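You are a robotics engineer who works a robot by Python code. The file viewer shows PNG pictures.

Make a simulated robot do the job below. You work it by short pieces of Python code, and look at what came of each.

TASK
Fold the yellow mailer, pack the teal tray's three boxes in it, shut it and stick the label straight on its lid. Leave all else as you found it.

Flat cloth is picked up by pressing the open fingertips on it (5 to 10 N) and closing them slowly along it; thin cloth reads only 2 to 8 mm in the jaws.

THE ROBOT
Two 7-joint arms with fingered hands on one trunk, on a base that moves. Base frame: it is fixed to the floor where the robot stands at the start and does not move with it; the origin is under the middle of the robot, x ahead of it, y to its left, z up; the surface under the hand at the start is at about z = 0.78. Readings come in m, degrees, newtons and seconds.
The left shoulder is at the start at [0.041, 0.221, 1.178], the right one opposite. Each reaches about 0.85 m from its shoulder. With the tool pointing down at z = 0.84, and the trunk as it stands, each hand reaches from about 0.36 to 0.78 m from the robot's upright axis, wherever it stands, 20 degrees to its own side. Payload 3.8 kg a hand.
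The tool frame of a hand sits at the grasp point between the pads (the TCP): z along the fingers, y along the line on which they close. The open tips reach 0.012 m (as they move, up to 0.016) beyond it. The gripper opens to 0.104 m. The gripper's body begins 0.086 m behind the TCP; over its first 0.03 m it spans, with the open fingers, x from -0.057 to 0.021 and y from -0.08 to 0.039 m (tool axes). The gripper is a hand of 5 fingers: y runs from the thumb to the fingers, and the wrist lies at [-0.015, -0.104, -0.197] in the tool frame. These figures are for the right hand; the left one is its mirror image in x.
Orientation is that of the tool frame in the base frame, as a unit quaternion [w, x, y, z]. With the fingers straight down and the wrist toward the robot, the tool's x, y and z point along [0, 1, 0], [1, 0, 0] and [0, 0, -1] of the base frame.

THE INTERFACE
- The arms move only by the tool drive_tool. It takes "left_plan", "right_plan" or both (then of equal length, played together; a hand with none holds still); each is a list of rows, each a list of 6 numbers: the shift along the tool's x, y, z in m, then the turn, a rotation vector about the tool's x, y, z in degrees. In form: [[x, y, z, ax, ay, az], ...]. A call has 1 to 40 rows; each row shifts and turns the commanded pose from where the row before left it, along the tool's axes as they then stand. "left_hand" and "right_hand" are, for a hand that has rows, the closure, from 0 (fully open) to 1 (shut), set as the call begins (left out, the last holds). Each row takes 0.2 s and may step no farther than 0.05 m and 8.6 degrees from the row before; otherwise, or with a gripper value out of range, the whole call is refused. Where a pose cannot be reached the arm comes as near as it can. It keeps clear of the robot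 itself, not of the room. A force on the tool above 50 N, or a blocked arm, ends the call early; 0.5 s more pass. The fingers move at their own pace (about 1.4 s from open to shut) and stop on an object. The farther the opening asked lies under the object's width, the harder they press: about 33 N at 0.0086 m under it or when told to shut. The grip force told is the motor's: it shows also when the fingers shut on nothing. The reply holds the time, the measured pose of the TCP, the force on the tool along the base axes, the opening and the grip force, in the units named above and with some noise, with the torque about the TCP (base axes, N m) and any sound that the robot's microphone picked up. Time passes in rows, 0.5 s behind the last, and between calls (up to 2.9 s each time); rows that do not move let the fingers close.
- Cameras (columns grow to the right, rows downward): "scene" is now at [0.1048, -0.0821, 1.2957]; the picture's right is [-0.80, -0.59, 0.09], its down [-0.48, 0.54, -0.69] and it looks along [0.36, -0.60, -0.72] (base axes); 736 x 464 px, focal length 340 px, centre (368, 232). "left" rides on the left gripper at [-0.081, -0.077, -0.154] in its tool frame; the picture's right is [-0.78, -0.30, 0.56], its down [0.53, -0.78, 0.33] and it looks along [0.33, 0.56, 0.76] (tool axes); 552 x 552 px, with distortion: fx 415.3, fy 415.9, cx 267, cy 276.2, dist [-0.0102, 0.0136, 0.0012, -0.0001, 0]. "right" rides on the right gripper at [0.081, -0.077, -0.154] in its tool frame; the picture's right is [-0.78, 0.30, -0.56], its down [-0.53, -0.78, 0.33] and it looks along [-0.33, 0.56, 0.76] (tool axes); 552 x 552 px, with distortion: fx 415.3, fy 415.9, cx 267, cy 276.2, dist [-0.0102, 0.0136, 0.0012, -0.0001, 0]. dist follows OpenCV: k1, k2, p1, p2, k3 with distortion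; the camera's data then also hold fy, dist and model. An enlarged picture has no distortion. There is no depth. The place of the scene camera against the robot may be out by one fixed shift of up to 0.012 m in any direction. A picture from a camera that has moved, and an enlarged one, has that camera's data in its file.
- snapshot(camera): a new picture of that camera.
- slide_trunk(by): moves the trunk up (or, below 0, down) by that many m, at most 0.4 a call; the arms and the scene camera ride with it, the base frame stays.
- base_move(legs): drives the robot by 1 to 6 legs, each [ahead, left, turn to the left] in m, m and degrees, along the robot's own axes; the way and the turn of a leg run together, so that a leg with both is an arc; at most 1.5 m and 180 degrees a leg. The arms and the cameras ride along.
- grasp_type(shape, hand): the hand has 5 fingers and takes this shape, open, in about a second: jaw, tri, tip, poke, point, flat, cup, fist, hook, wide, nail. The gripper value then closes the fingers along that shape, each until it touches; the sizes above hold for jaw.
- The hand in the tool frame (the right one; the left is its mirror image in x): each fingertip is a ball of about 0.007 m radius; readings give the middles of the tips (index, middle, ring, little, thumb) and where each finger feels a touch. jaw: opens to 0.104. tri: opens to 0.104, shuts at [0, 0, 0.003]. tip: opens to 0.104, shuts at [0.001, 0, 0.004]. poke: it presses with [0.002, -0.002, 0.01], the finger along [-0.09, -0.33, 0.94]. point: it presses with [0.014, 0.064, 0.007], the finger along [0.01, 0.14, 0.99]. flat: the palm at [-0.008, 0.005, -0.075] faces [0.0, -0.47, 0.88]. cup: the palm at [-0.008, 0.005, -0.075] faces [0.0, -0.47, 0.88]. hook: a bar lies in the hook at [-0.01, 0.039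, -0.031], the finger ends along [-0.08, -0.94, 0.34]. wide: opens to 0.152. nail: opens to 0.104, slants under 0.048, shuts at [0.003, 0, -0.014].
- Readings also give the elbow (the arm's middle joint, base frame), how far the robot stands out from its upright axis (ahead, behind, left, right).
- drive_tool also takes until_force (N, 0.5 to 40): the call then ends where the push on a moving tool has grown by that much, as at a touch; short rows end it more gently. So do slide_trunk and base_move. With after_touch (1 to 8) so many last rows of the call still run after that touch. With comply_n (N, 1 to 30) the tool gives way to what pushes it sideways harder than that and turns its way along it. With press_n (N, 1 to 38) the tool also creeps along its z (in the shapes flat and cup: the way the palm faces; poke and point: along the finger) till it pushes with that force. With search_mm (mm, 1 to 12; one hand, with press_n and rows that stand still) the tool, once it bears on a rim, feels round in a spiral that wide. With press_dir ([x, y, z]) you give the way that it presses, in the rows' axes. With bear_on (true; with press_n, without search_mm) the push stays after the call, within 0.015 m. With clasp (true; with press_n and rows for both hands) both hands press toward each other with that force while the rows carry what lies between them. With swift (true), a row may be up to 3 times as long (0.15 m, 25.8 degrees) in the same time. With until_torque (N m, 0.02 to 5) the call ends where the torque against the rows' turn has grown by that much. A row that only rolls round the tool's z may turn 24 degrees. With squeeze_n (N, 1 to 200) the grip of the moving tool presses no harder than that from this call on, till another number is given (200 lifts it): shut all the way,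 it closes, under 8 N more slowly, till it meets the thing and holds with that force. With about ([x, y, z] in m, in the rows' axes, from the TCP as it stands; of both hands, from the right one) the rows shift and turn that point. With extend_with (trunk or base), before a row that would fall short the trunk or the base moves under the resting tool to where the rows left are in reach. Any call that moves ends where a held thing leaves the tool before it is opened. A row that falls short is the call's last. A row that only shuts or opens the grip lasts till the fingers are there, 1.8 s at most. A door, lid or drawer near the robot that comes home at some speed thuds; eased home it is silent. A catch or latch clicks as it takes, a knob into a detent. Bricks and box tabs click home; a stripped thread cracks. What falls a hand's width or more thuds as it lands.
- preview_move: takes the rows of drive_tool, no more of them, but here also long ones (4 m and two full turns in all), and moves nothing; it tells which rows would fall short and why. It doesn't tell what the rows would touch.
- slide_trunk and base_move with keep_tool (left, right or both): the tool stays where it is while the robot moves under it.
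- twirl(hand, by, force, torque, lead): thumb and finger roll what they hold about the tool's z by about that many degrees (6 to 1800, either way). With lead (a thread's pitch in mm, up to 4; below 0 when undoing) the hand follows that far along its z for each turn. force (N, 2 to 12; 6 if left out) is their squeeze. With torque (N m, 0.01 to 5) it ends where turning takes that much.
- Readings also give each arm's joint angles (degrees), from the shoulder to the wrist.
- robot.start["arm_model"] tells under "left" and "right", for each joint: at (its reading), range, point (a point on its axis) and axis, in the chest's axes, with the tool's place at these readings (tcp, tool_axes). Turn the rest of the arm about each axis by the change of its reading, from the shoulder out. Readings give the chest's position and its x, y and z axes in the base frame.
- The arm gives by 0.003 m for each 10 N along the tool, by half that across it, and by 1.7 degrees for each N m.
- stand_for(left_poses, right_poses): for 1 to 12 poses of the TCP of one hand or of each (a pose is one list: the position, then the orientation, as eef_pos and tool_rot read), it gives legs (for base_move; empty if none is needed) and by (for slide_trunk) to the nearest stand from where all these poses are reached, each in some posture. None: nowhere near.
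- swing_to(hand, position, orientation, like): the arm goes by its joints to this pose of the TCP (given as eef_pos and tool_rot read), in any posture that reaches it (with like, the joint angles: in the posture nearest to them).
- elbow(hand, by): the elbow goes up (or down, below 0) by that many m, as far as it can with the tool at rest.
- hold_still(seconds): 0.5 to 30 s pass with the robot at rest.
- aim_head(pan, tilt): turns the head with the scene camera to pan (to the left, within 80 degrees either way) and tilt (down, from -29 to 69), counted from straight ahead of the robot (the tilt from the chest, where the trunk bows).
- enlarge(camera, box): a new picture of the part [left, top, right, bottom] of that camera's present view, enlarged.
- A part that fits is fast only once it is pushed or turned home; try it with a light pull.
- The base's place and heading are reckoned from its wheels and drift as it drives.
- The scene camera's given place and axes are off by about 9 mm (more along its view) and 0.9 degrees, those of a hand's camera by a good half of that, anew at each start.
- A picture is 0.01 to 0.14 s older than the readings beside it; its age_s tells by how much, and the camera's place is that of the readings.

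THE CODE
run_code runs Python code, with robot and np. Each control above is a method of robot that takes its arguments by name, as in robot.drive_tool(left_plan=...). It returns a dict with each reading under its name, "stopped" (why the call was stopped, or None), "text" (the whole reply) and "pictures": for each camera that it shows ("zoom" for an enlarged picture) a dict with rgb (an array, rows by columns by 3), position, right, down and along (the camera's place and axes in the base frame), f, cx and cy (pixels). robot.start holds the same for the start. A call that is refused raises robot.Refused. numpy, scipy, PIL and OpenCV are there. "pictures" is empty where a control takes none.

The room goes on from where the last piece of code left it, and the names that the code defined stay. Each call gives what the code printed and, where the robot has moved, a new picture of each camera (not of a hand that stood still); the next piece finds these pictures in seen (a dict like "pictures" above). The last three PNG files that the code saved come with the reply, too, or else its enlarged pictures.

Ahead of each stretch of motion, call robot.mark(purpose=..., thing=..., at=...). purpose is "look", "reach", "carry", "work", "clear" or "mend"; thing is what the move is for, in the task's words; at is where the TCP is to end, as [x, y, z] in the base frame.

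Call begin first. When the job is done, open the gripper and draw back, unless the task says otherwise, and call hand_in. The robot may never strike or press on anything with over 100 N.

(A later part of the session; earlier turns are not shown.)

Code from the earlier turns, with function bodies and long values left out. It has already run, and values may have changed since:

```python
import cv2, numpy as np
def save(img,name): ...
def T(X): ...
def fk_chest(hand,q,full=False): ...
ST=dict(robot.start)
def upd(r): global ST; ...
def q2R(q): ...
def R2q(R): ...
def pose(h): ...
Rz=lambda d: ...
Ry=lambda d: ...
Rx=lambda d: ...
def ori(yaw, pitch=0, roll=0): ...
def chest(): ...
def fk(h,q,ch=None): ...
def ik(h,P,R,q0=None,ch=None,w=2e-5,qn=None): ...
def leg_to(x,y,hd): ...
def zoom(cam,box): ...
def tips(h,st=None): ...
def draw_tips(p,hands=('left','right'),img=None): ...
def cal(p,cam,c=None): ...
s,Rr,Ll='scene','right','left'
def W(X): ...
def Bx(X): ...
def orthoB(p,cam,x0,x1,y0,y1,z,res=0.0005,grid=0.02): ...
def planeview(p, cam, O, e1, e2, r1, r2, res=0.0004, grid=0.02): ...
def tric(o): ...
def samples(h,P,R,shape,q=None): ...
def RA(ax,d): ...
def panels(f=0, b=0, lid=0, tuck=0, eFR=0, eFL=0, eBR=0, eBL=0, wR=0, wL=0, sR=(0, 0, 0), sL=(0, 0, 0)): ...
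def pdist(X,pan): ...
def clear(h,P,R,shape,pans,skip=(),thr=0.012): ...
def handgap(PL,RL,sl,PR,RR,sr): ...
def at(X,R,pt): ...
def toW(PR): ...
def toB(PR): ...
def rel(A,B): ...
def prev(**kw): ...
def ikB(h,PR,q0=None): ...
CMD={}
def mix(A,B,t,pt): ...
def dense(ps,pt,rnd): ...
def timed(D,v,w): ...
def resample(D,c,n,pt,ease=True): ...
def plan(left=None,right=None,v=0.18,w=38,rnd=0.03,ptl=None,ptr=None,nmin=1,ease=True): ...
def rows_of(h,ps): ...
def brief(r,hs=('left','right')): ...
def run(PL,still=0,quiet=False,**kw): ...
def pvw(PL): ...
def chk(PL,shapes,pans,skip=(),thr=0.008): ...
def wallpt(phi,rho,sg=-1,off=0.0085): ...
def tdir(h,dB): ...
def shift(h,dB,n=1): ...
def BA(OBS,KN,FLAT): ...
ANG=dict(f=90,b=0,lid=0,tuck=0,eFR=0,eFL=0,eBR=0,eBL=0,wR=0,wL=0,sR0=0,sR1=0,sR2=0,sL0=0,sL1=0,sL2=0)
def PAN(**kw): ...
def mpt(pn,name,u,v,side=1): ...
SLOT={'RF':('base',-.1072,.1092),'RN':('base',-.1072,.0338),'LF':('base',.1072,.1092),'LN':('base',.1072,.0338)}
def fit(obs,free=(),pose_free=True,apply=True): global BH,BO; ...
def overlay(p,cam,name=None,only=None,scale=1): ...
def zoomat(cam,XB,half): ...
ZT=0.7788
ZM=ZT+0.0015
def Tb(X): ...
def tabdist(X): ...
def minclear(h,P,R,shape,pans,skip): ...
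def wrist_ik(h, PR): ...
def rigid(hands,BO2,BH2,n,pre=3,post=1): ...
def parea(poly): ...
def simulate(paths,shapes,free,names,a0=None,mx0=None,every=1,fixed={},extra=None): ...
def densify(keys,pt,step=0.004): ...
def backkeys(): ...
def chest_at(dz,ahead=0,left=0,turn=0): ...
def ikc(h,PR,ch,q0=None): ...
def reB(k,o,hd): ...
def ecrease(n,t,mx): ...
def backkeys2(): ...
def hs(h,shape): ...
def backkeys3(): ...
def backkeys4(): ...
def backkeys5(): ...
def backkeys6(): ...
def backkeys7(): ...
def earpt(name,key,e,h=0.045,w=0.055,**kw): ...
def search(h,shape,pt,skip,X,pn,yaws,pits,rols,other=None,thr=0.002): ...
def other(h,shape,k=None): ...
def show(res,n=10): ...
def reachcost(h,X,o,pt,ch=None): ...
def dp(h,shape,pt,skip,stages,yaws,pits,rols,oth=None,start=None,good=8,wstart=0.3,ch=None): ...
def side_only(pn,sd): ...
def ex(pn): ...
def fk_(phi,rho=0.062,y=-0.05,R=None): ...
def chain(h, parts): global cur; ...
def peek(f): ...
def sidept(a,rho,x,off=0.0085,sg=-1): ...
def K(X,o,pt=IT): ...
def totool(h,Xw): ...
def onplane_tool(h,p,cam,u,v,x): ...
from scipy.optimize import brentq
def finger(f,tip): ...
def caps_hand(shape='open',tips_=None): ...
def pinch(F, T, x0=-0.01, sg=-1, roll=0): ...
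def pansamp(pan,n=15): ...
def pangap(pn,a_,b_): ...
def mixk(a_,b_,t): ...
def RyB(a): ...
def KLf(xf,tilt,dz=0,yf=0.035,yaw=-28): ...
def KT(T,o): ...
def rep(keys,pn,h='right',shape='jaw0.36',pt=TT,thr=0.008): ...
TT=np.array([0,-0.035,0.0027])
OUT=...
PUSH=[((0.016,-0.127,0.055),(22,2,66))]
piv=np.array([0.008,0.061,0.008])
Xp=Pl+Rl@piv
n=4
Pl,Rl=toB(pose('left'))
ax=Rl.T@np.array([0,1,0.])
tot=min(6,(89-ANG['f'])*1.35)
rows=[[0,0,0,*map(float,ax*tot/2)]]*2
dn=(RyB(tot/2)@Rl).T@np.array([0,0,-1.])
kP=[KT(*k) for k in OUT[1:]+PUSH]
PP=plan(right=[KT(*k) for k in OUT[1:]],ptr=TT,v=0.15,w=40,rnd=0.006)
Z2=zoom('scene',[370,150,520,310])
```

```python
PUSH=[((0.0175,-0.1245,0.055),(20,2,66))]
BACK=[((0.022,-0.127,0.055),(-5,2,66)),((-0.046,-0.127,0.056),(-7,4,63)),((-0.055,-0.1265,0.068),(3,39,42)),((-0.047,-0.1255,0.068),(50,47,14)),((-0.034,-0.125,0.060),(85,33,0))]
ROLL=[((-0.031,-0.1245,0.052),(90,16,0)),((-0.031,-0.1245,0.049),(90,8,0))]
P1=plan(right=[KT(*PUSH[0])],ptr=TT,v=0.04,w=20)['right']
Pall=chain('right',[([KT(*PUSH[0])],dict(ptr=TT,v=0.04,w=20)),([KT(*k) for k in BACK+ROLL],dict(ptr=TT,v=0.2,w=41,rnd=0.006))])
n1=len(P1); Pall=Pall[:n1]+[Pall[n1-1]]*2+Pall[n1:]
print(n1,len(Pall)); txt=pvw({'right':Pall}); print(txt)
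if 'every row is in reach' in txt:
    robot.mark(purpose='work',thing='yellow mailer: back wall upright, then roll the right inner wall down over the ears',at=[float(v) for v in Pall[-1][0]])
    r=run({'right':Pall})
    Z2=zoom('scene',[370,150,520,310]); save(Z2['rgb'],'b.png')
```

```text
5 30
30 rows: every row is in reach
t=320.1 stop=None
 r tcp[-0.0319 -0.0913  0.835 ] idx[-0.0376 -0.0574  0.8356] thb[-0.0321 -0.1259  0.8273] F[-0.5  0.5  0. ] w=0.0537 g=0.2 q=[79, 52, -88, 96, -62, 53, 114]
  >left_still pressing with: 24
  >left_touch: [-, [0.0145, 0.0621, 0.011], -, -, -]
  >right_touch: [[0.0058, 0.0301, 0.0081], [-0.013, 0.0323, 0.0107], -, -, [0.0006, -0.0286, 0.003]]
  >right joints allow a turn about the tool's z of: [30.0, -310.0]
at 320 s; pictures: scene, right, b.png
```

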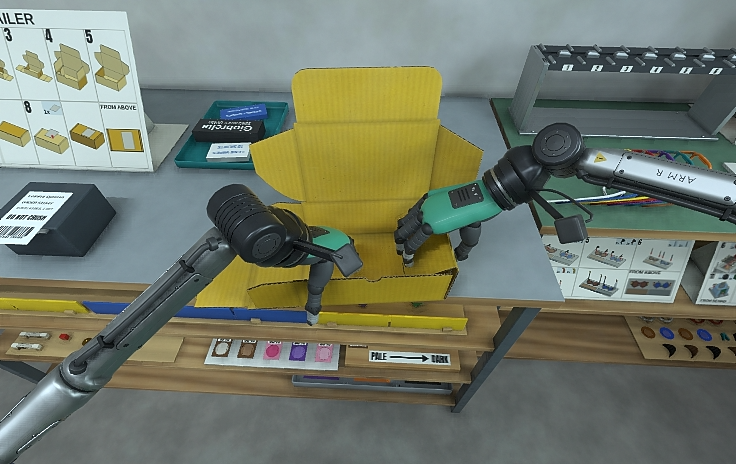

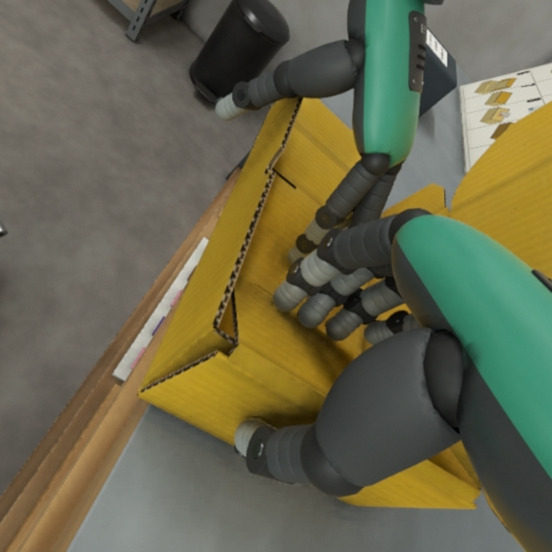

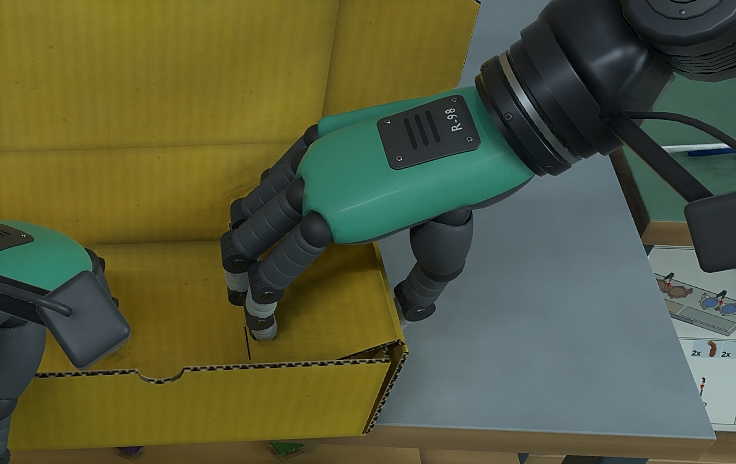

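```python
def KPn(y,z,pit,x0=-0.030): return (np.array([x0,y,ZM+z]),ori(90,pit,0))
r=run(plan(right=[KPn(-0.102,0.054,2)],v=0.05,w=25,ease=False),right_hand=0.62,squeeze_n=14)
if abs(np.array(ST['right_ft_force'])).max()<8:
    r=run(plan(right=[KPn(-0.1085,0.050,0)],v=0.05,w=25,ease=False),right_hand=0.78)
Z2=zoom('scene',[370,190,520,310]); save(Z2['rgb'],'b.png')
Z3=robot.snapshot(camera='left')['pictures']['left']; save(Z3['rgb'],'c.png')
```

```text
t=323.4 stop=stopped in row 2 (right hand): the held thing left the tool; the commanded pose is now the measured one
 r tcp[-0.0315 -0.102   0.8331] idx[-0.0379 -0.0754  0.8302] thb[-0.0313 -0.1306  0.8288] F[-0.1  1.   1. ] w=0.0410 g=0.0 q=[82, 51, -90, 97, -67, 55, 119]
  >left_still pressing with: 24
  >left_touch: [-, [0.0148, 0.0619, 0.0116], -, -, -]
  >right_touch: [[0.0062, 0.0242, 0.007], [-0.0114, 0.0241, 0.0092], -, -, -]
  >right joints allow a turn about the tool's z of: [30.0, -310.0]
  >stopped in row 2 (right hand): the held thing left the tool; the commanded pose is now the measured one
t=324.2 stop=None
 r tcp[-0.0294 -0.1092  0.8302] idx[-0.0356 -0.0809  0.8262] thb[-0.0295 -0.1308  0.8273] F[-1.   2.1  0.7] w=0.0368 g=0.0 q=[83, 51, -91, 96, -68, 56, 120]
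  >left_still pressing with: 24
  >left_touch: [-, [0.0156, 0.062, 0.0115], -, -, -]
  >right_touch: [[0.0063, 0.0231, 0.0071], [-0.0106, 0.0226, 0.0068], [-0.0274, 0.0207, 0.0028], -, -]
  >right joints allow a turn about the tool's z of: [30.0, -310.0]
at 325 s; pictures: scene, right, b.png, c.png
```

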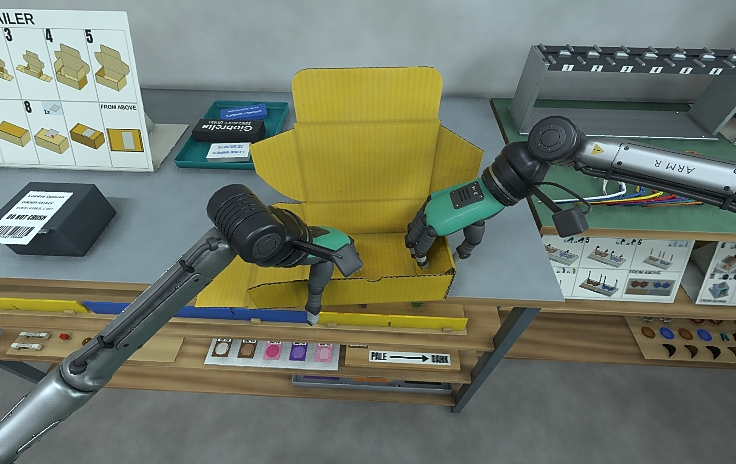

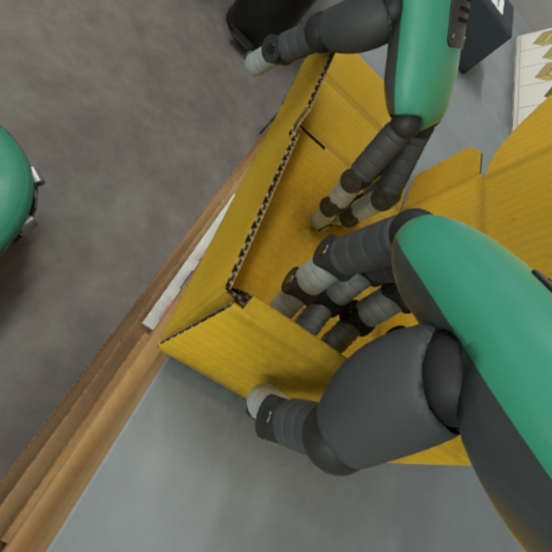

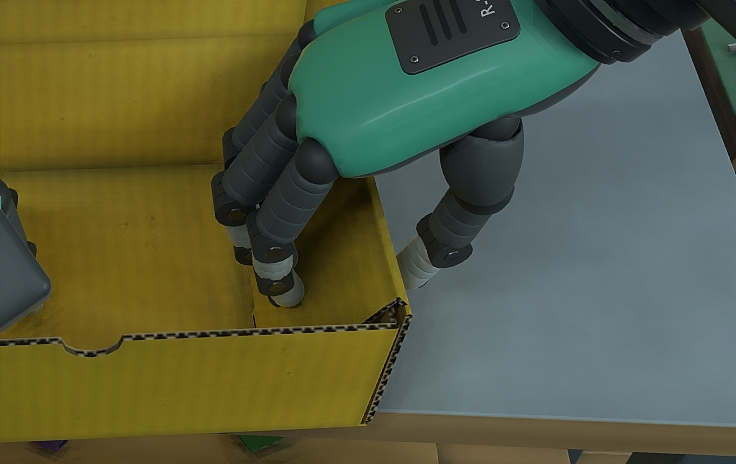

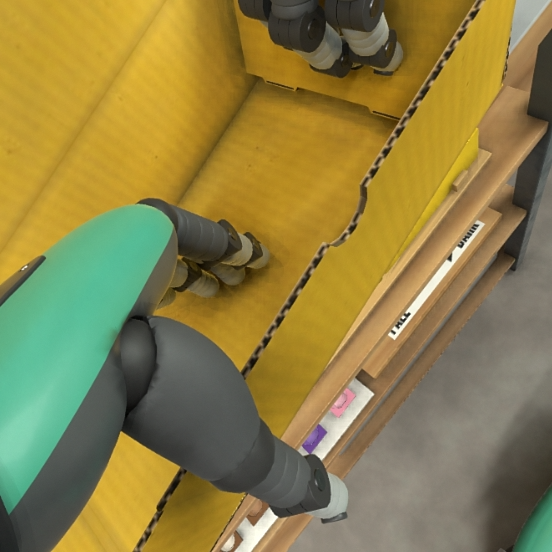

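```python
r=run(plan(right=[KPn(-0.1115,0.036,0)],v=0.025,w=25,ease=False),still=3,right_hand=1.0,squeeze_n=20)
print(ST['text'][:300])
Z3=zoom('left',[220,0,460,160]); save(Z3['rgb'],'c.png')
Z2=zoom('right',[140,220,400,480]); save(Z2['rgb'],'b.png')
```

```text
t=328.3 stop=None
 r tcp[-0.029  -0.1141  0.8219] idx[-0.0346 -0.0995  0.8192] thb[-0.0296 -0.1203  0.8212] F[-0.5 -6.1 10.5] w=0.0160 g=20.4 q=[82, 51, -91, 96, -68, 56, 118]
  >left_mean force: [0.86, -0.43, 24.13]
  >left_still pressing with: 24
  >left_touch: [-, [0.0159, 0.062, 0.0112], -, -, -]
  >right_mean force: [-1.59, -4.67, 11.53]
  >right_touch: [[0.006, 0.0085, 0.0029], [-0.0107, 0.0086, 0.0029], -, -, [0.0013, -0.0019, -0.0005]]
  >right joints allow a turn about the tool's z of: [30.0, -310.0]
time: 328.3
left_eef_pos: [0.3218, -0.4593, 0.8039]
left_tool_rot: [-0.039, 0.92, 0.382, -0.073]
left_ft_force: [0.9, -0.1, 25.4]
left_mean force: [0.86, -0.43, 24.13]
left_still pressing with: 24
left_wrist_torque: [-0.76, -1.33, 0.06]
left_gripper_width: 0.0974
left_grasp_force: 0.1
left_shape: ja
at 329 s; pictures: scene, right, c.png, b.png
```

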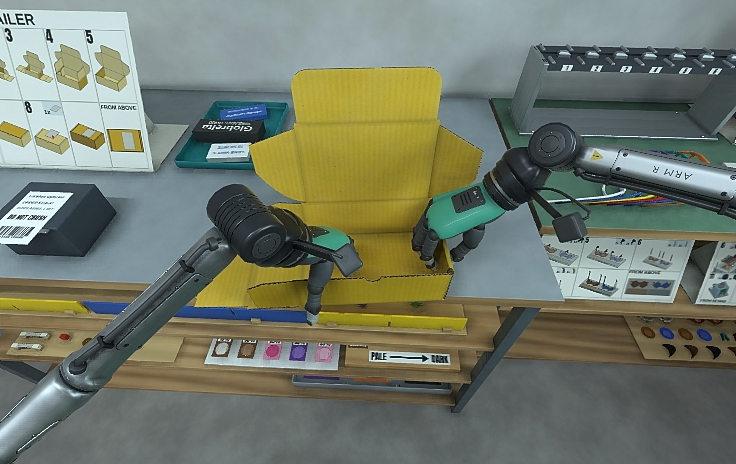

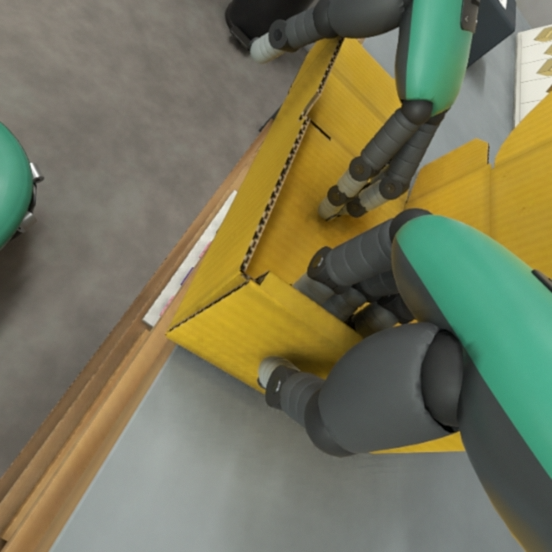

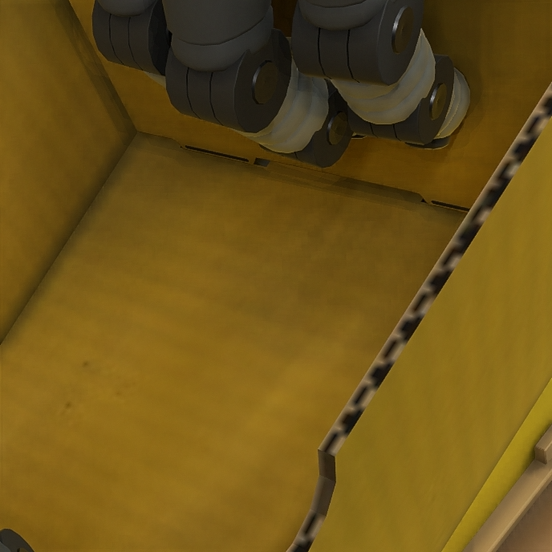

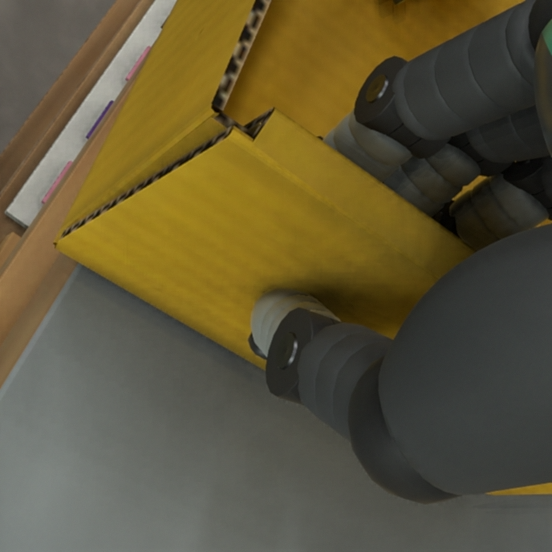

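```python
print(ST['text']); print([k for k in r.keys()])
Z3=zoom('left',[280,50,380,110]); save(Z3['rgb'],'c.png')
Z2=zoom('scene',[410,220,470,290]); save(Z2['rgb'],'b.png')
```

```text
time: 328.3
left_eef_pos: [0.3218, -0.4593, 0.8039]
left_tool_rot: [-0.039, 0.92, 0.382, -0.073]
left_ft_force: [0.9, -0.1, 25.4]
left_mean force: [0.86, -0.43, 24.13]
left_still pressing with: 24
left_wrist_torque: [-0.76, -1.33, 0.06]
left_gripper_width: 0.0974
left_grasp_force: 0.1
left_shape: jaw
left_fingertips: [[-0.0062, 0.0583, 0.0029], [0.0104, 0.0601, 0.0037], [0.0283, 0.0605, 0.0004], [0.0432, 0.0557, -0.018], [-0.0002, -0.0603, 0.0014]]
left_touch: [-, [0.0159, 0.062, 0.0112], -, -, -]
left_joint angles: [26.6, 28.5, -37.6, 118.7, 30.4, -83.0, 24.1]
left_elbow: [0.1603, -0.0973, 0.9058]
right_eef_pos: [0.3072, -0.632, 0.8219]
right_tool_rot: [0.002, 0.129, 0.992, 0.003]
right_ft_force: [-2.0, -5.8, 10.5]
right_mean force: [-1.59, -4.67, 11.53]
right_wrist_torque: [0.01, -0.01, 0.0]
right_gripper_width: 0.016
right_grasp_force: 20.4
right_shape: jaw
right_fingertips: [[0.0057, 0.0145, 0.0028], [-0.0112, 0.0146, 0.0023], [-0.0273, 0.0159, -0.0004], [-0.0421, 0.0147, -0.0127], [0.0006, -0.0062, 0.0007]]
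right_touch: [[0.006, 0.0085, 0.0029], [-0.0107, 0.0086, 0.0029], -, -, [0.0013, -0.0019, -0.0005]]
right_joint angles: [81.9, 51.0, -90.8, 95.6, -68.5, 55.5, 118.5]
right_elbow: [-0.0006, -0.8581, 1.0938]
right joints allow a turn about the tool's z of: [30.0, -310.0]
trunk travel left (down, up): [-0.228, 0.229]
robot x, y, heading: [-0.1, -0.3712, -18.9]
stands out: [0.54, 0.369, 0.416, 0.498]
chest position: [-0.0922, -0.3757, 1.1554]
chest axes: [[0.9395, -0.315, -0.1346], [0.3179, 0.9481, 0.0007], [0.1274, -0.0434, 0.9909]]
head pan, tilt: [0.0, 42.0]
['stopped', 'text', 'time', 'left_eef_pos', 'left_tool_rot', 'left_ft_force', 'left_mean force', 'left_still pressing with', 'left_wrist_torque', 'left_gripper_width', 'left_grasp_force', 'left_shape', 'left_fingertips', 'left_touch', 'left_joint angles', 'left_elbow', 'right_eef_pos', 'right_tool_rot', 'right_ft_force', 'right_mean force', 'right_wrist_torque', 'right_gripper_width', 'right_grasp_force', 'right_shape', 'right_fingertips', 'right_touch', 'right_joint angles', 'right_elbow', "right joints allow a turn about the tool's z of", 'trunk travel left (down, up)', 'robot x, y, heading', 'stands out', 'chest position', 'chest axes', 'head pan, tilt', 'pictures']
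at 331 s; pictures: c.png, b.png
```

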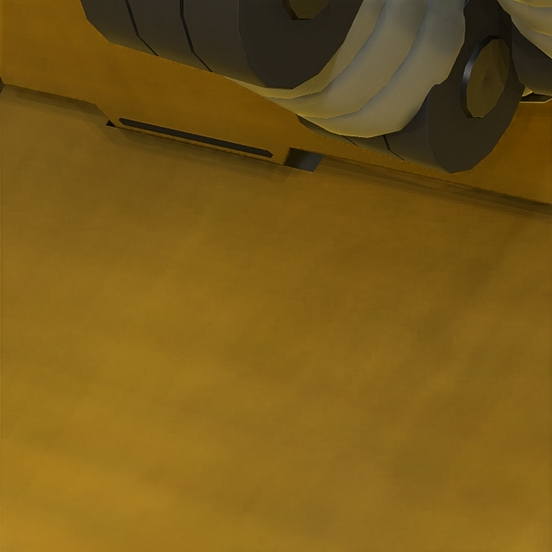

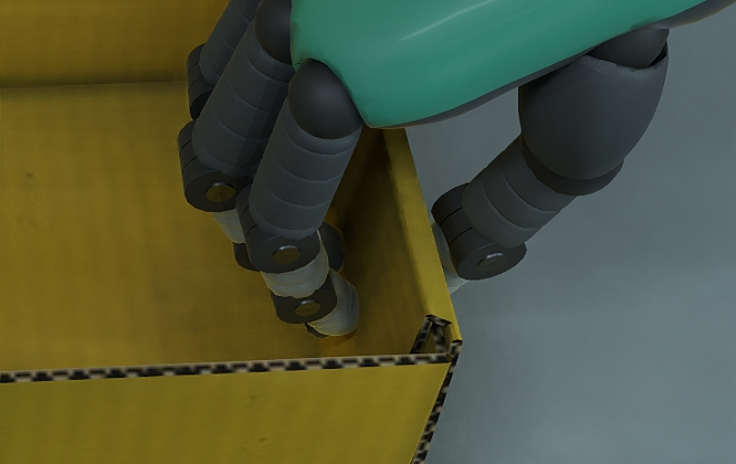

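```python
def snd(r): 
    for l in r['text'].split('\n'):
        if 'sound' in l.lower() or 'click' in l.lower() or 'heard' in l.lower() or 'thud' in l.lower(): print('  !!',l)
d=np.array(tdir('right',[0,-1,0]))*0.001
r=robot.drive_tool(right_plan=[[*map(float,d),0,0,0]]*2+[[0]*6]*5,press_n=26,press_dir=tdir('right',[0,0,-1])); upd(r); CMD.pop('right',None); brief(r); snd(r)
print(ST['right_fingertips'])
Z3=zoom('left',[250,30,430,140]); save(Z3['rgb'],'c.png')
Z2=zoom('scene',[410,220,470,290]); save(Z2['rgb'],'b.png')
```

```text
t=334.9 stop=None
 l tcp[-0.0584  0.057   0.804 ] idx[-0.0121  0.0221  0.7943] thb[-0.1102  0.0871  0.8103] F[ 2.1  0.1 24.7] w=0.0974 g=0.1 q=[27, 28, -38, 119, 30, -83, 24]
 r tcp[-0.0295 -0.1138  0.8037] idx[-0.0343 -0.1     0.8006] thb[-0.0294 -0.1198  0.8039] F[-0.1 -3.  14.9] w=0.0158 g=20.0 q=[80, 50, -91, 94, -69, 54, 116]
  >left_mean force: [1.1, -1.02, 23.83]
  >left_still pressing with: 24
  >left_touch: [-, [0.0152, 0.0622, 0.011], -, -, -]
  >right_mean force: [-0.86, -2.25, 14.51]
  >right_touch: [[0.005, 0.0084, 0.0034], [-0.0113, 0.0096, 0.0018], [-0.0264, 0.0097, -0.0014], -, [0.0, -0.0014, 0.0009]]
  >right joints allow a turn about the tool's z of: [30.0, -310.0]
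[[0.0049, 0.0138, 0.0032], [-0.0111, 0.0138, 0.0018], [-0.027, 0.0144, -0.0012], [-0.0421, 0.0147, -0.0127], [-0.0001, -0.006, -0.0002]]
at 335 s; pictures: scene, right, c.png, b.png
```

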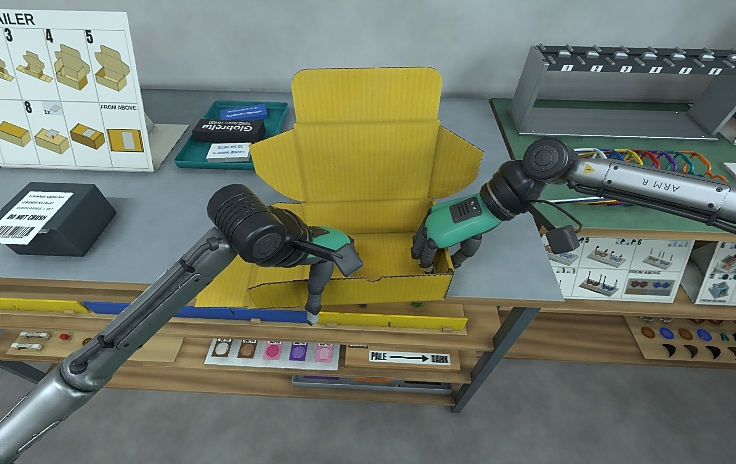

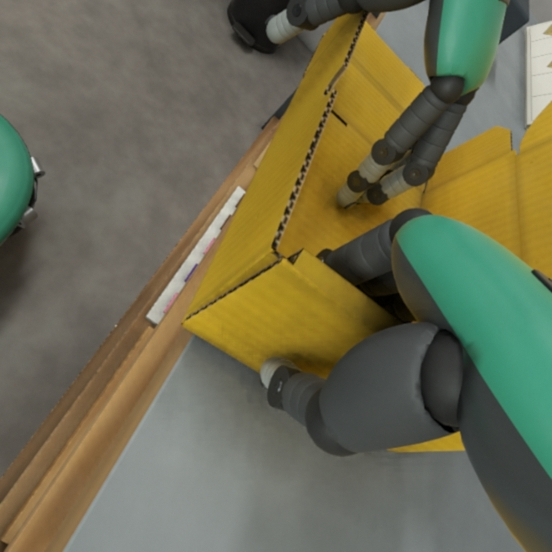

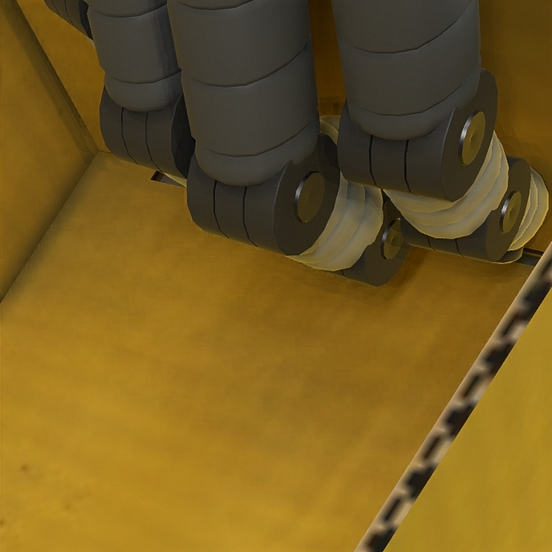

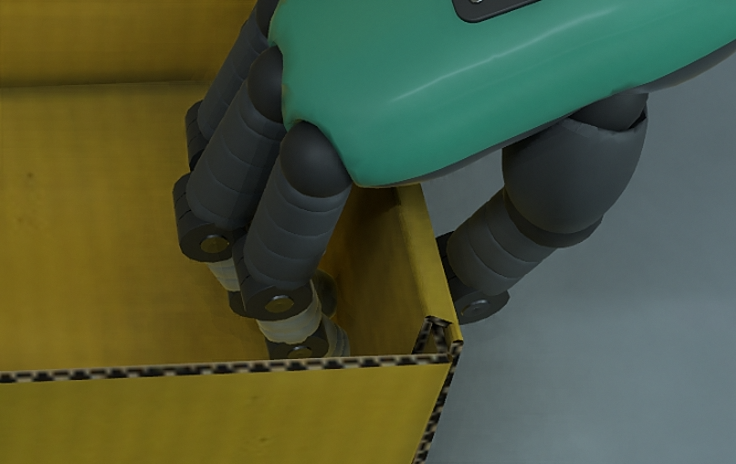

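```python
IP=np.array([0.005,0.0138,0.003])
kC=at([0.003,-0.0995,ZM+0.024],ori(90,0,-26),IP)
print(clear('right',*kC,'jaw0.85',PAN(b=88,f=88,sR0=90,sR1=70,sR2=110)), ikB('right',kC))
PP=plan(right=[kC],ptr=IP,v=0.06,w=30)
print(pvw(PP))
robot.mark(purpose='work',thing='yellow mailer: press the right inner wall out and its top down till the tabs click',at=[float(v) for v in toW(kC)[0]])
r=run(PP,right_hand=0.78); snd(r)
print(ST['right_fingertips'])
```

```text
{'m3-inR': 1, 'i3-inR': 1, 'r3-inR': 2, 'l3-inR': 3, 't3-outR': 5, 'm3-earBR': 6, 'r3-earBR': 6, 'i3-earBR': 6, 't3-earBR': 6, 'l3-earBR': 7, 'm3-outR': 7, 'i3-outR': 7, 'palm-stripR': 7, 'palm-inR': 7, 'l2-inR': 7, 'i3-earFR': 8, 'r3-outR': 8, 'l2-stripR': 9, 'i2-inR': 9, 't3-earFR': 10, 't1-outR': 10, 'l3-outR': 10, 't1-stripR': 10, 'l3-stripR': 11, 'r2-inR': 11, 'l2-earBR': 12, 't2-outR': 12, 'm2-inR': 12, 't3-inR': 12} (array([ 77.,  57., -92., 106., -90.,  33., 118.]), np.float64(0.0), np.float64(0.0))
7 rows: every row is in reach
t=339.3 stop=None
 r tcp[ 0.0058 -0.1124  0.8017] idx[ 0.003  -0.0956  0.7968] thb[ 0.0054 -0.1213  0.8007] F[-0.9  1.1  0.4] w=0.0232 g=0.1 q=[78, 57, -93, 106, -90, 32, 118]
  >left_still pressing with: 24
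  >left_touch: [-, [0.015, 0.0602, 0.0098], -, -, -]
  >right_touch: [[0.005, 0.0104, 0.0033], -, [-0.0275, 0.0101, 0.0], -, -]
  >right joints allow a turn about the tool's z of: [10.0, -250.0]
[[0.0046, 0.0169, 0.0031], [-0.0108, 0.0166, 0.0015], [-0.0276, 0.0164, -0.0007], [-0.0419, 0.0179, -0.0119], [0.0008, -0.0089, 0.0008]]
at 339 s; pictures: scene, right
```

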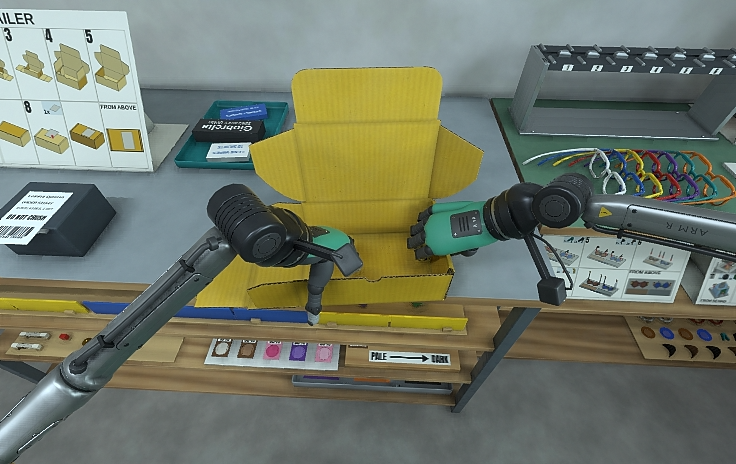

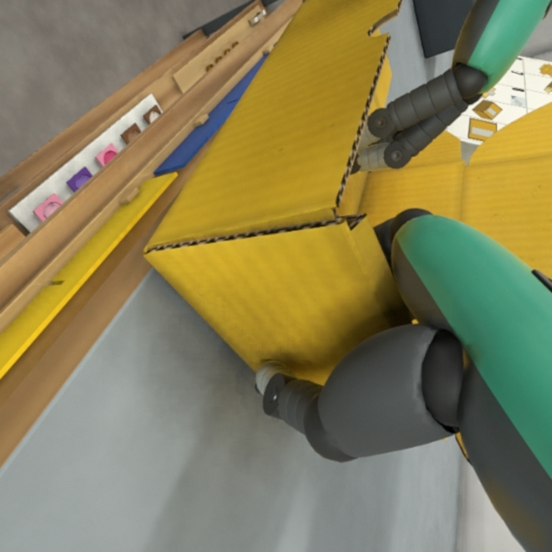

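```python
r=robot.drive_tool(right_plan=[[0]*6]*8,right_hand=1.0,squeeze_n=14,press_n=30,press_dir=tdir('right',[0,0,-1])); upd(r); CMD.pop('right',None); brief(r); snd(r)
print(ST['right_fingertips'])
Z3=zoom('left',[250,30,430,140]); save(Z3['rgb'],'c.png')
Z2=zoom('right',[280,150,440,310]); save(Z2['rgb'],'b.png')
```

```text
t=344.3 stop=None
 l tcp[-0.0592  0.0588  0.8029] idx[-0.0129  0.024   0.7933] thb[-0.1106  0.0889  0.809 ] F[ 3.6 -0.9 22.4] w=0.0977 g=0.1 q=[26, 28, -38, 119, 30, -83, 24]
 r tcp[ 0.0051 -0.111   0.797 ] idx[ 0.002  -0.0976  0.7938] thb[ 0.0063 -0.1203  0.7939] F[-5.9 -2.1 32. ] w=0.0139 g=14.3 q=[76, 56, -93, 104, -89, 30, 116]
  >left_mean force: [2.42, -1.49, 22.78]
  >left_still pressing with: 24
  >left_touch: [-, [0.0146, 0.0628, 0.0109], -, -, -]
  >right_mean force: [-5.36, -0.34, 29.42]
  >right_touch: [[0.0079, 0.0137, 0.0102], [-0.0106, 0.009, 0.0026], [-0.0268, 0.0076, 0.0007], -, [-0.0009, -0.0035, 0.0036]]
  >right joints allow a turn about the tool's z of: [10.0, -240.0]
[[0.0044, 0.0134, 0.0017], [-0.011, 0.0141, 0.0028], [-0.0271, 0.0128, 0.0], [-0.0413, 0.0144, -0.0118], [0.0002, -0.0093, 0.0032]]
at 345 s; pictures: scene, right, c.png, b.png
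```

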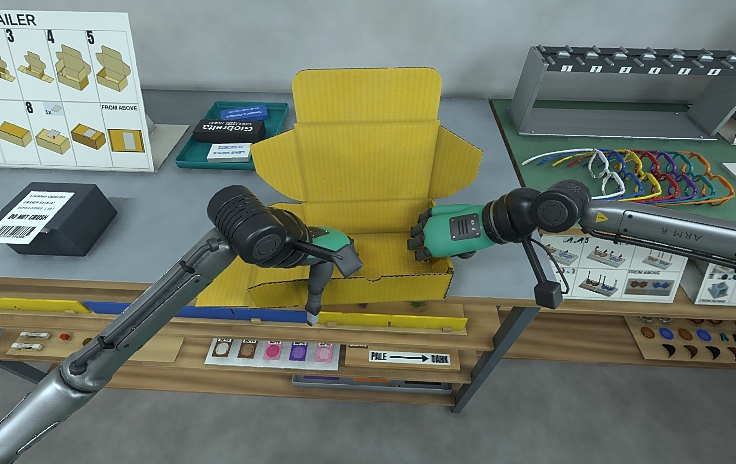

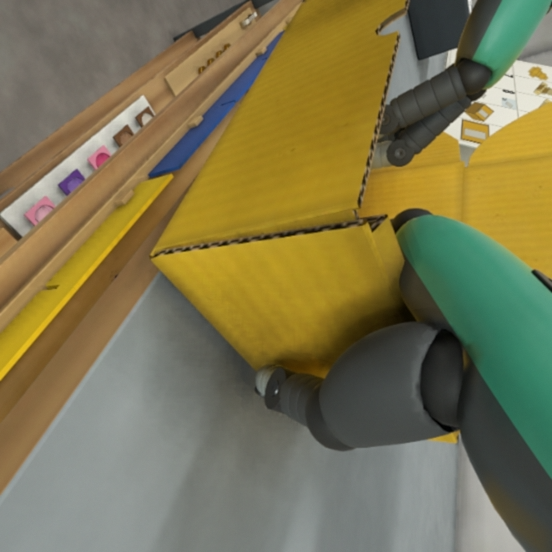

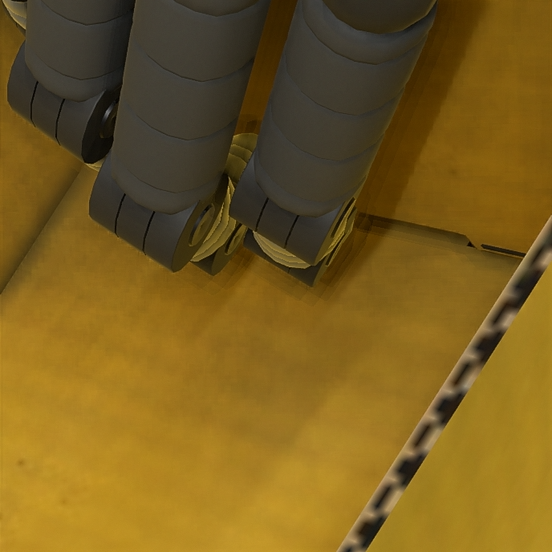

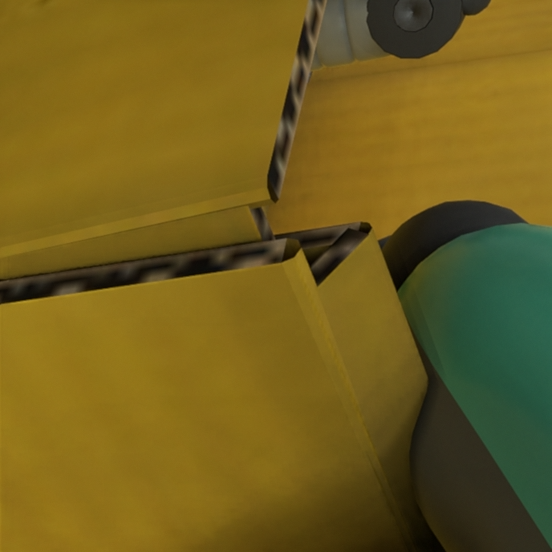

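```python
print(ST['right_wrist_torque'])
Pr,Rr_=toB(pose('right')); ax=Rr_.T@np.array([0,1,0.]); tot=-10
rows=[[0,0,0,*map(float,ax*tot/4)]]*4+[[0]*6]*3
dn=(RyB(tot/2)@Rr_).T@np.array([0,0,-1.])
r=robot.drive_tool(right_plan=rows,about=[0.005,0.008,-0.03],press_n=30,press_dir=[float(v) for v in dn]); upd(r); CMD.pop('right',None); brief(r); snd(r)
print(ST['right_fingertips'],ST['right_wrist_torque'])
Z3=zoom('left',[250,30,430,140]); save(Z3['rgb'],'c.png')
Z2=zoom('right',[280,150,440,310]); save(Z2['rgb'],'b.png')
```

```text
[0.46, 0.08, 0.03]
t=348.5 stop=None
 l tcp[-0.0584  0.0586  0.8035] idx[-0.0119  0.0239  0.7945] thb[-0.11    0.0885  0.809 ] F[ 4.6 -2.4 24.1] w=0.0977 g=0.1 q=[26, 28, -38, 119, 30, -82, 24]
 r tcp[ 0.0082 -0.1114  0.7965] idx[ 0.0046 -0.1006  0.7915] thb[ 0.0076 -0.1198  0.7941] F[-0.7  1.6 29.6] w=0.0122 g=13.8 q=[75, 58, -93, 109, -104, 25, 125]
  >left_mean force: [4.58, -3.55, 24.0]
  >left_still pressing with: 24
  >left_touch: [-, [0.0146, 0.0611, 0.0104], -, -, -]
  >right_mean force: [-0.92, 0.86, 30.34]
  >right_touch: [[0.0081, 0.0087, 0.0069], -, [-0.0268, 0.0061, -0.0005], -, [0.0017, -0.0031, 0.0025]]
  >right joints allow a turn about the tool's z of: [70.0, -230.0]
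[[0.0058, 0.0108, 0.0021], [-0.0113, 0.0129, 0.0023], [-0.0267, 0.0133, -0.0006], [-0.0413, 0.0144, -0.0118], [0.0018, -0.0084, 0.0018]] [0.07, 1.88, -0.41]
at 349 s; pictures: scene, right, c.png, b.png
```

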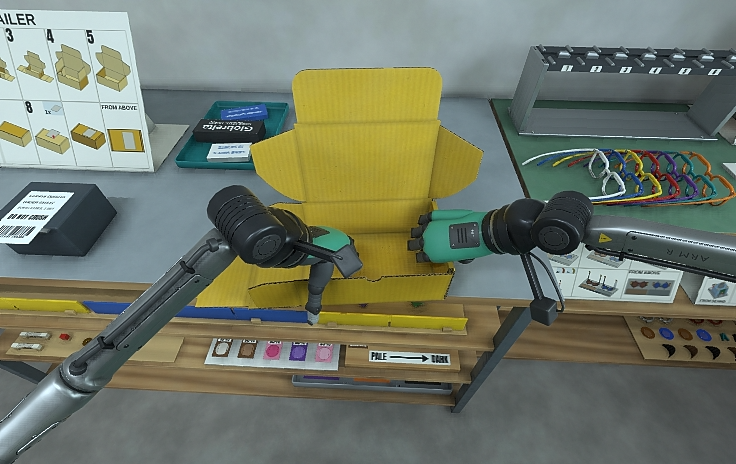

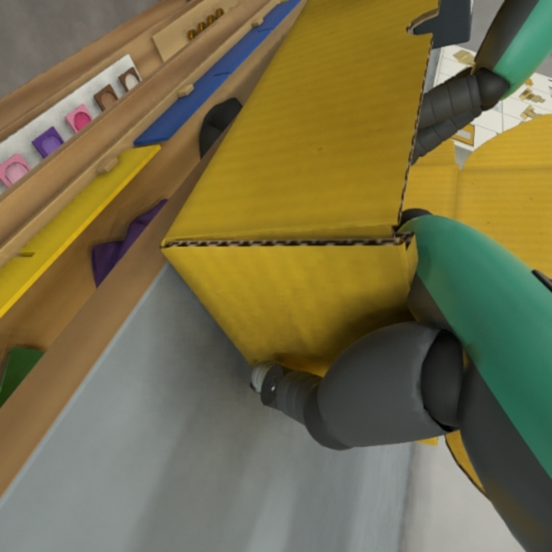

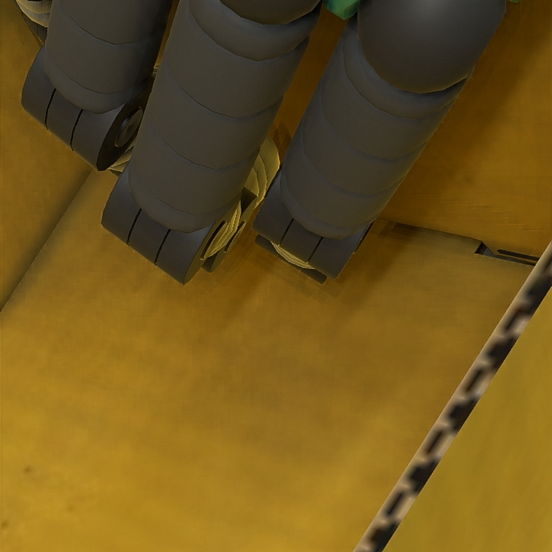

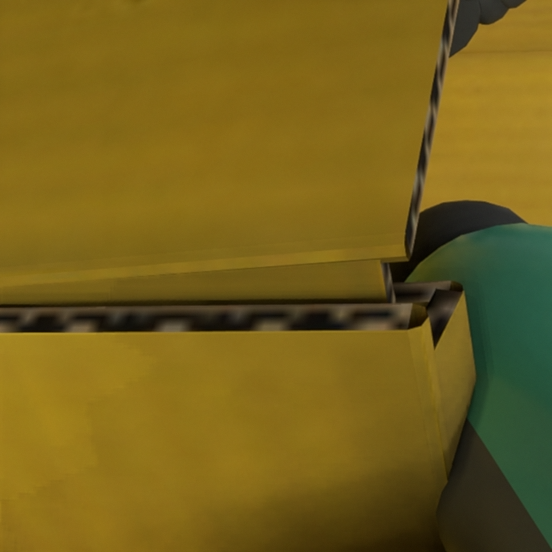

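```python
ANG.update(b=86,f=88,sR0=88,sR1=55,sR2=127,eFR=88,eBR=88)
Z=zoom('scene',[230,60,500,330]); overlay(Z,'scene','a.png',scale=1.6); save(cv2.resize(Z['rgb'],None,fx=1.6,fy=1.6,interpolation=cv2.INTER_CUBIC),'b.png')
Z3=robot.snapshot(camera='left')['pictures']['left']; overlay(Z3,'left','c.png',scale=1.6)
```

```text
at 353 s; pictures: a.png, b.png, c.png
```

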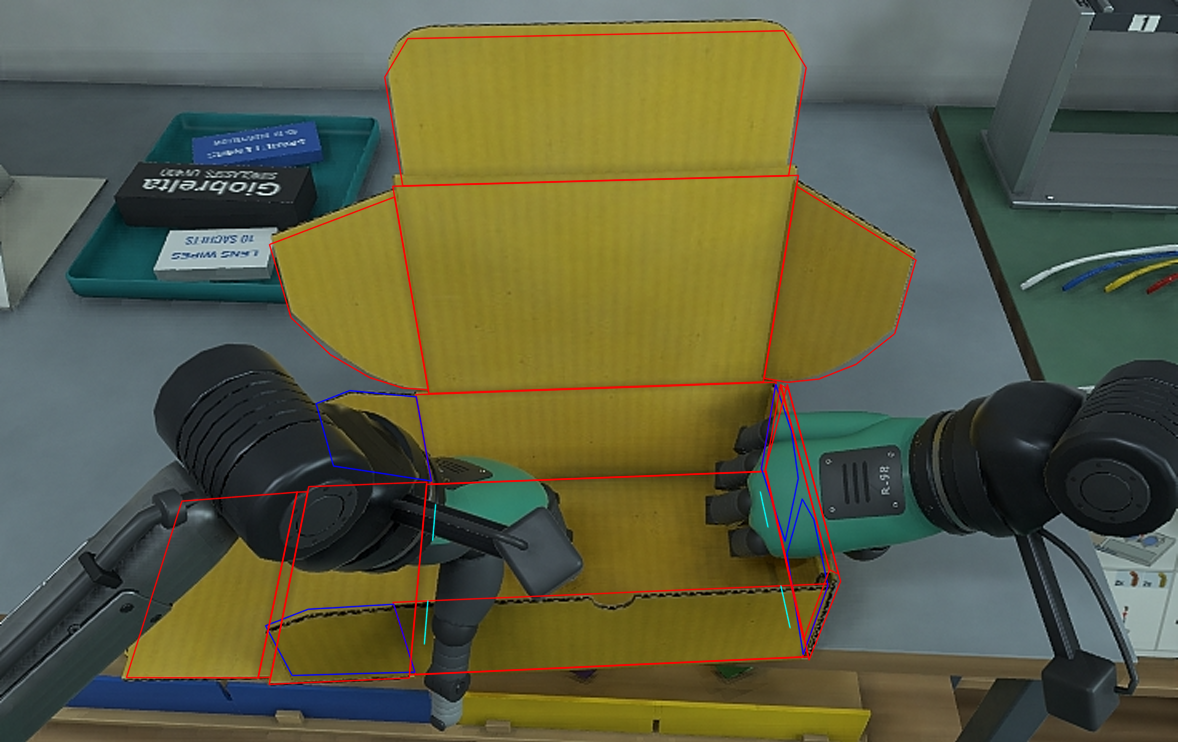

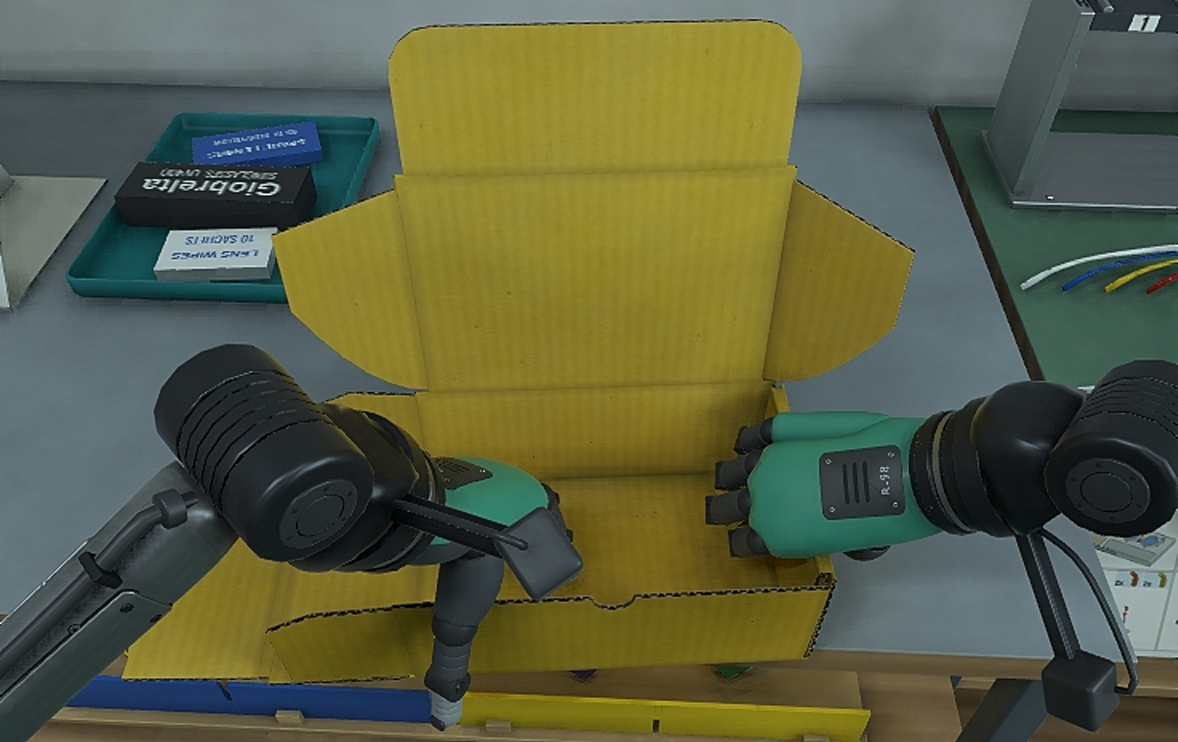

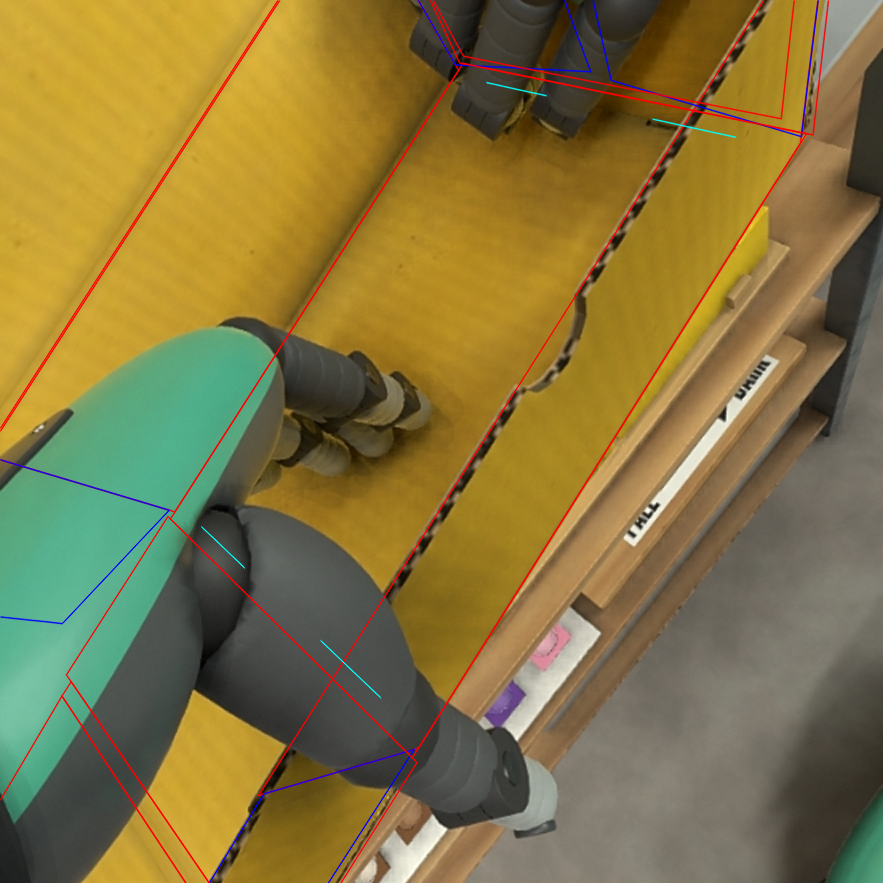

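```python
k_=1.6
fit([(Z,s,395/k_,176/k_,('lid',0.103,0.139,1)),(Z,s,797/k_,167/k_,('lid',-0.103,0.139,1)),(Z,s,273/k_,235/k_,('wingL',0.11,0.068,1)),(Z,s,914/k_,252/k_,('wingR',0.11,0.068,1)),(Z,s,415/k_,394/k_,('back',0.111,0.0778,1)),(Z,s,772/k_,385/k_,('back',-0.111,0.0778,1)),(Z,s,122/k_,679/k_,('inL',-0.065,0.0745,1)),(Z,s,806/k_,656/k_,('outR',-0.0735,0,0)),(Z,s,268/k_,631/k_,('earFL',0.061,0.068,0)),(Z,s,826/k_,587/k_,('front',-0.111,0.0778,0)),(Z3,Ll,690/k_,124/k_,SLOT['RN']+(1,))][:-1],free=('f','b','lid','wR','wL'))
from itertools import product
out=[]
pnS=PAN(b=84); pnE=PAN(b=90)
for c in (0.0,0.15,0.3):
    sh='jaw%g'%c; X,rr,nm=hs('left',sh); nm=np.array(nm)
    ITl=np.array([-0.006,0.058-0.051*c,0.003]); THl=np.array([0,-0.06+0.052*c,0.002])
    for yaw,rol,zi in product(range(-50,11,6),range(-75,-29,5),(0.05,0.058,0.066)):
        d=ITl-THl
        f=lambda p:(ori(yaw,p,rol)@d)[2]-(zi-0.0095)
        pit=brentq(f,-10,70); R=ori(yaw,pit,rol)
        P=np.array([0.0715+zi*0.105+0.010,0.099,ZM+zi])-R@ITl
        A=P+X@R.T
        cl={}
        for pnn in (pnS,):
            for k in ('wingL','lid','earFL','front'):
                cl[k]=(pdist(A,pnn[k])-rr).min()
        m=~np.isin(nm,('t3',))
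        cl['floor']=(A[m,2]-rr[m]-ZT-0.003).min()
        m=~np.isin(nm,('i3','m3','r3')); cl['back']=(pdist(A[m],pnS['back'])-rr[m]).min()+0.004
        eb=max((pdist(A,PAN(b=84,eBL=e)['earBL'])-rr).min() for e in (-10,5,20,35,50)) if min(cl.values())>0.002 else -1
        if eb>-0.001: out.append((round(min(cl.values())*1000,1),round(eb*1000,1),c,yaw,round(pit),rol,zi,min(cl,key=cl.get),np.round(P+R@THl,3).tolist(),round(reachcost('left',P+R@ITl,(yaw,pit,rol),ITl),1)))
out.sort(reverse=True)
for o in out[:25]: print(o)
```

```text
moved [-0.2 -0.1] turn 0.10 {'f': 86.1, 'b': 85.6, 'lid': -1.1, 'wR': 32.3, 'wL': -0.0} res mm [1.8 1.3 0.7 1.7 0.9 2.7 2.1 2.4 2.  1.7]
Traceback (most recent call last):
  File "code152", line 24, in <module>
    if eb>-0.001: out.append((round(min(cl.values())*1000,1),round(eb*1000,1),c,yaw,round(pit),rol,zi,min(cl,key=cl.get),np.round(P+R@THl,3).tolist(),round(reachcost('left',P+R@ITl,(yaw,pit,rol),ITl),1)))
                                                                                                                                                      ~~~~~^^^^^^^^^^^^^^^^^^^^^^^^^^^^^^^^^^^^^^^^^^^^^^^
TypeError: type NoneType doesn't define __round__ method
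at 353 s; pictures: none, as the robot has not moved
```

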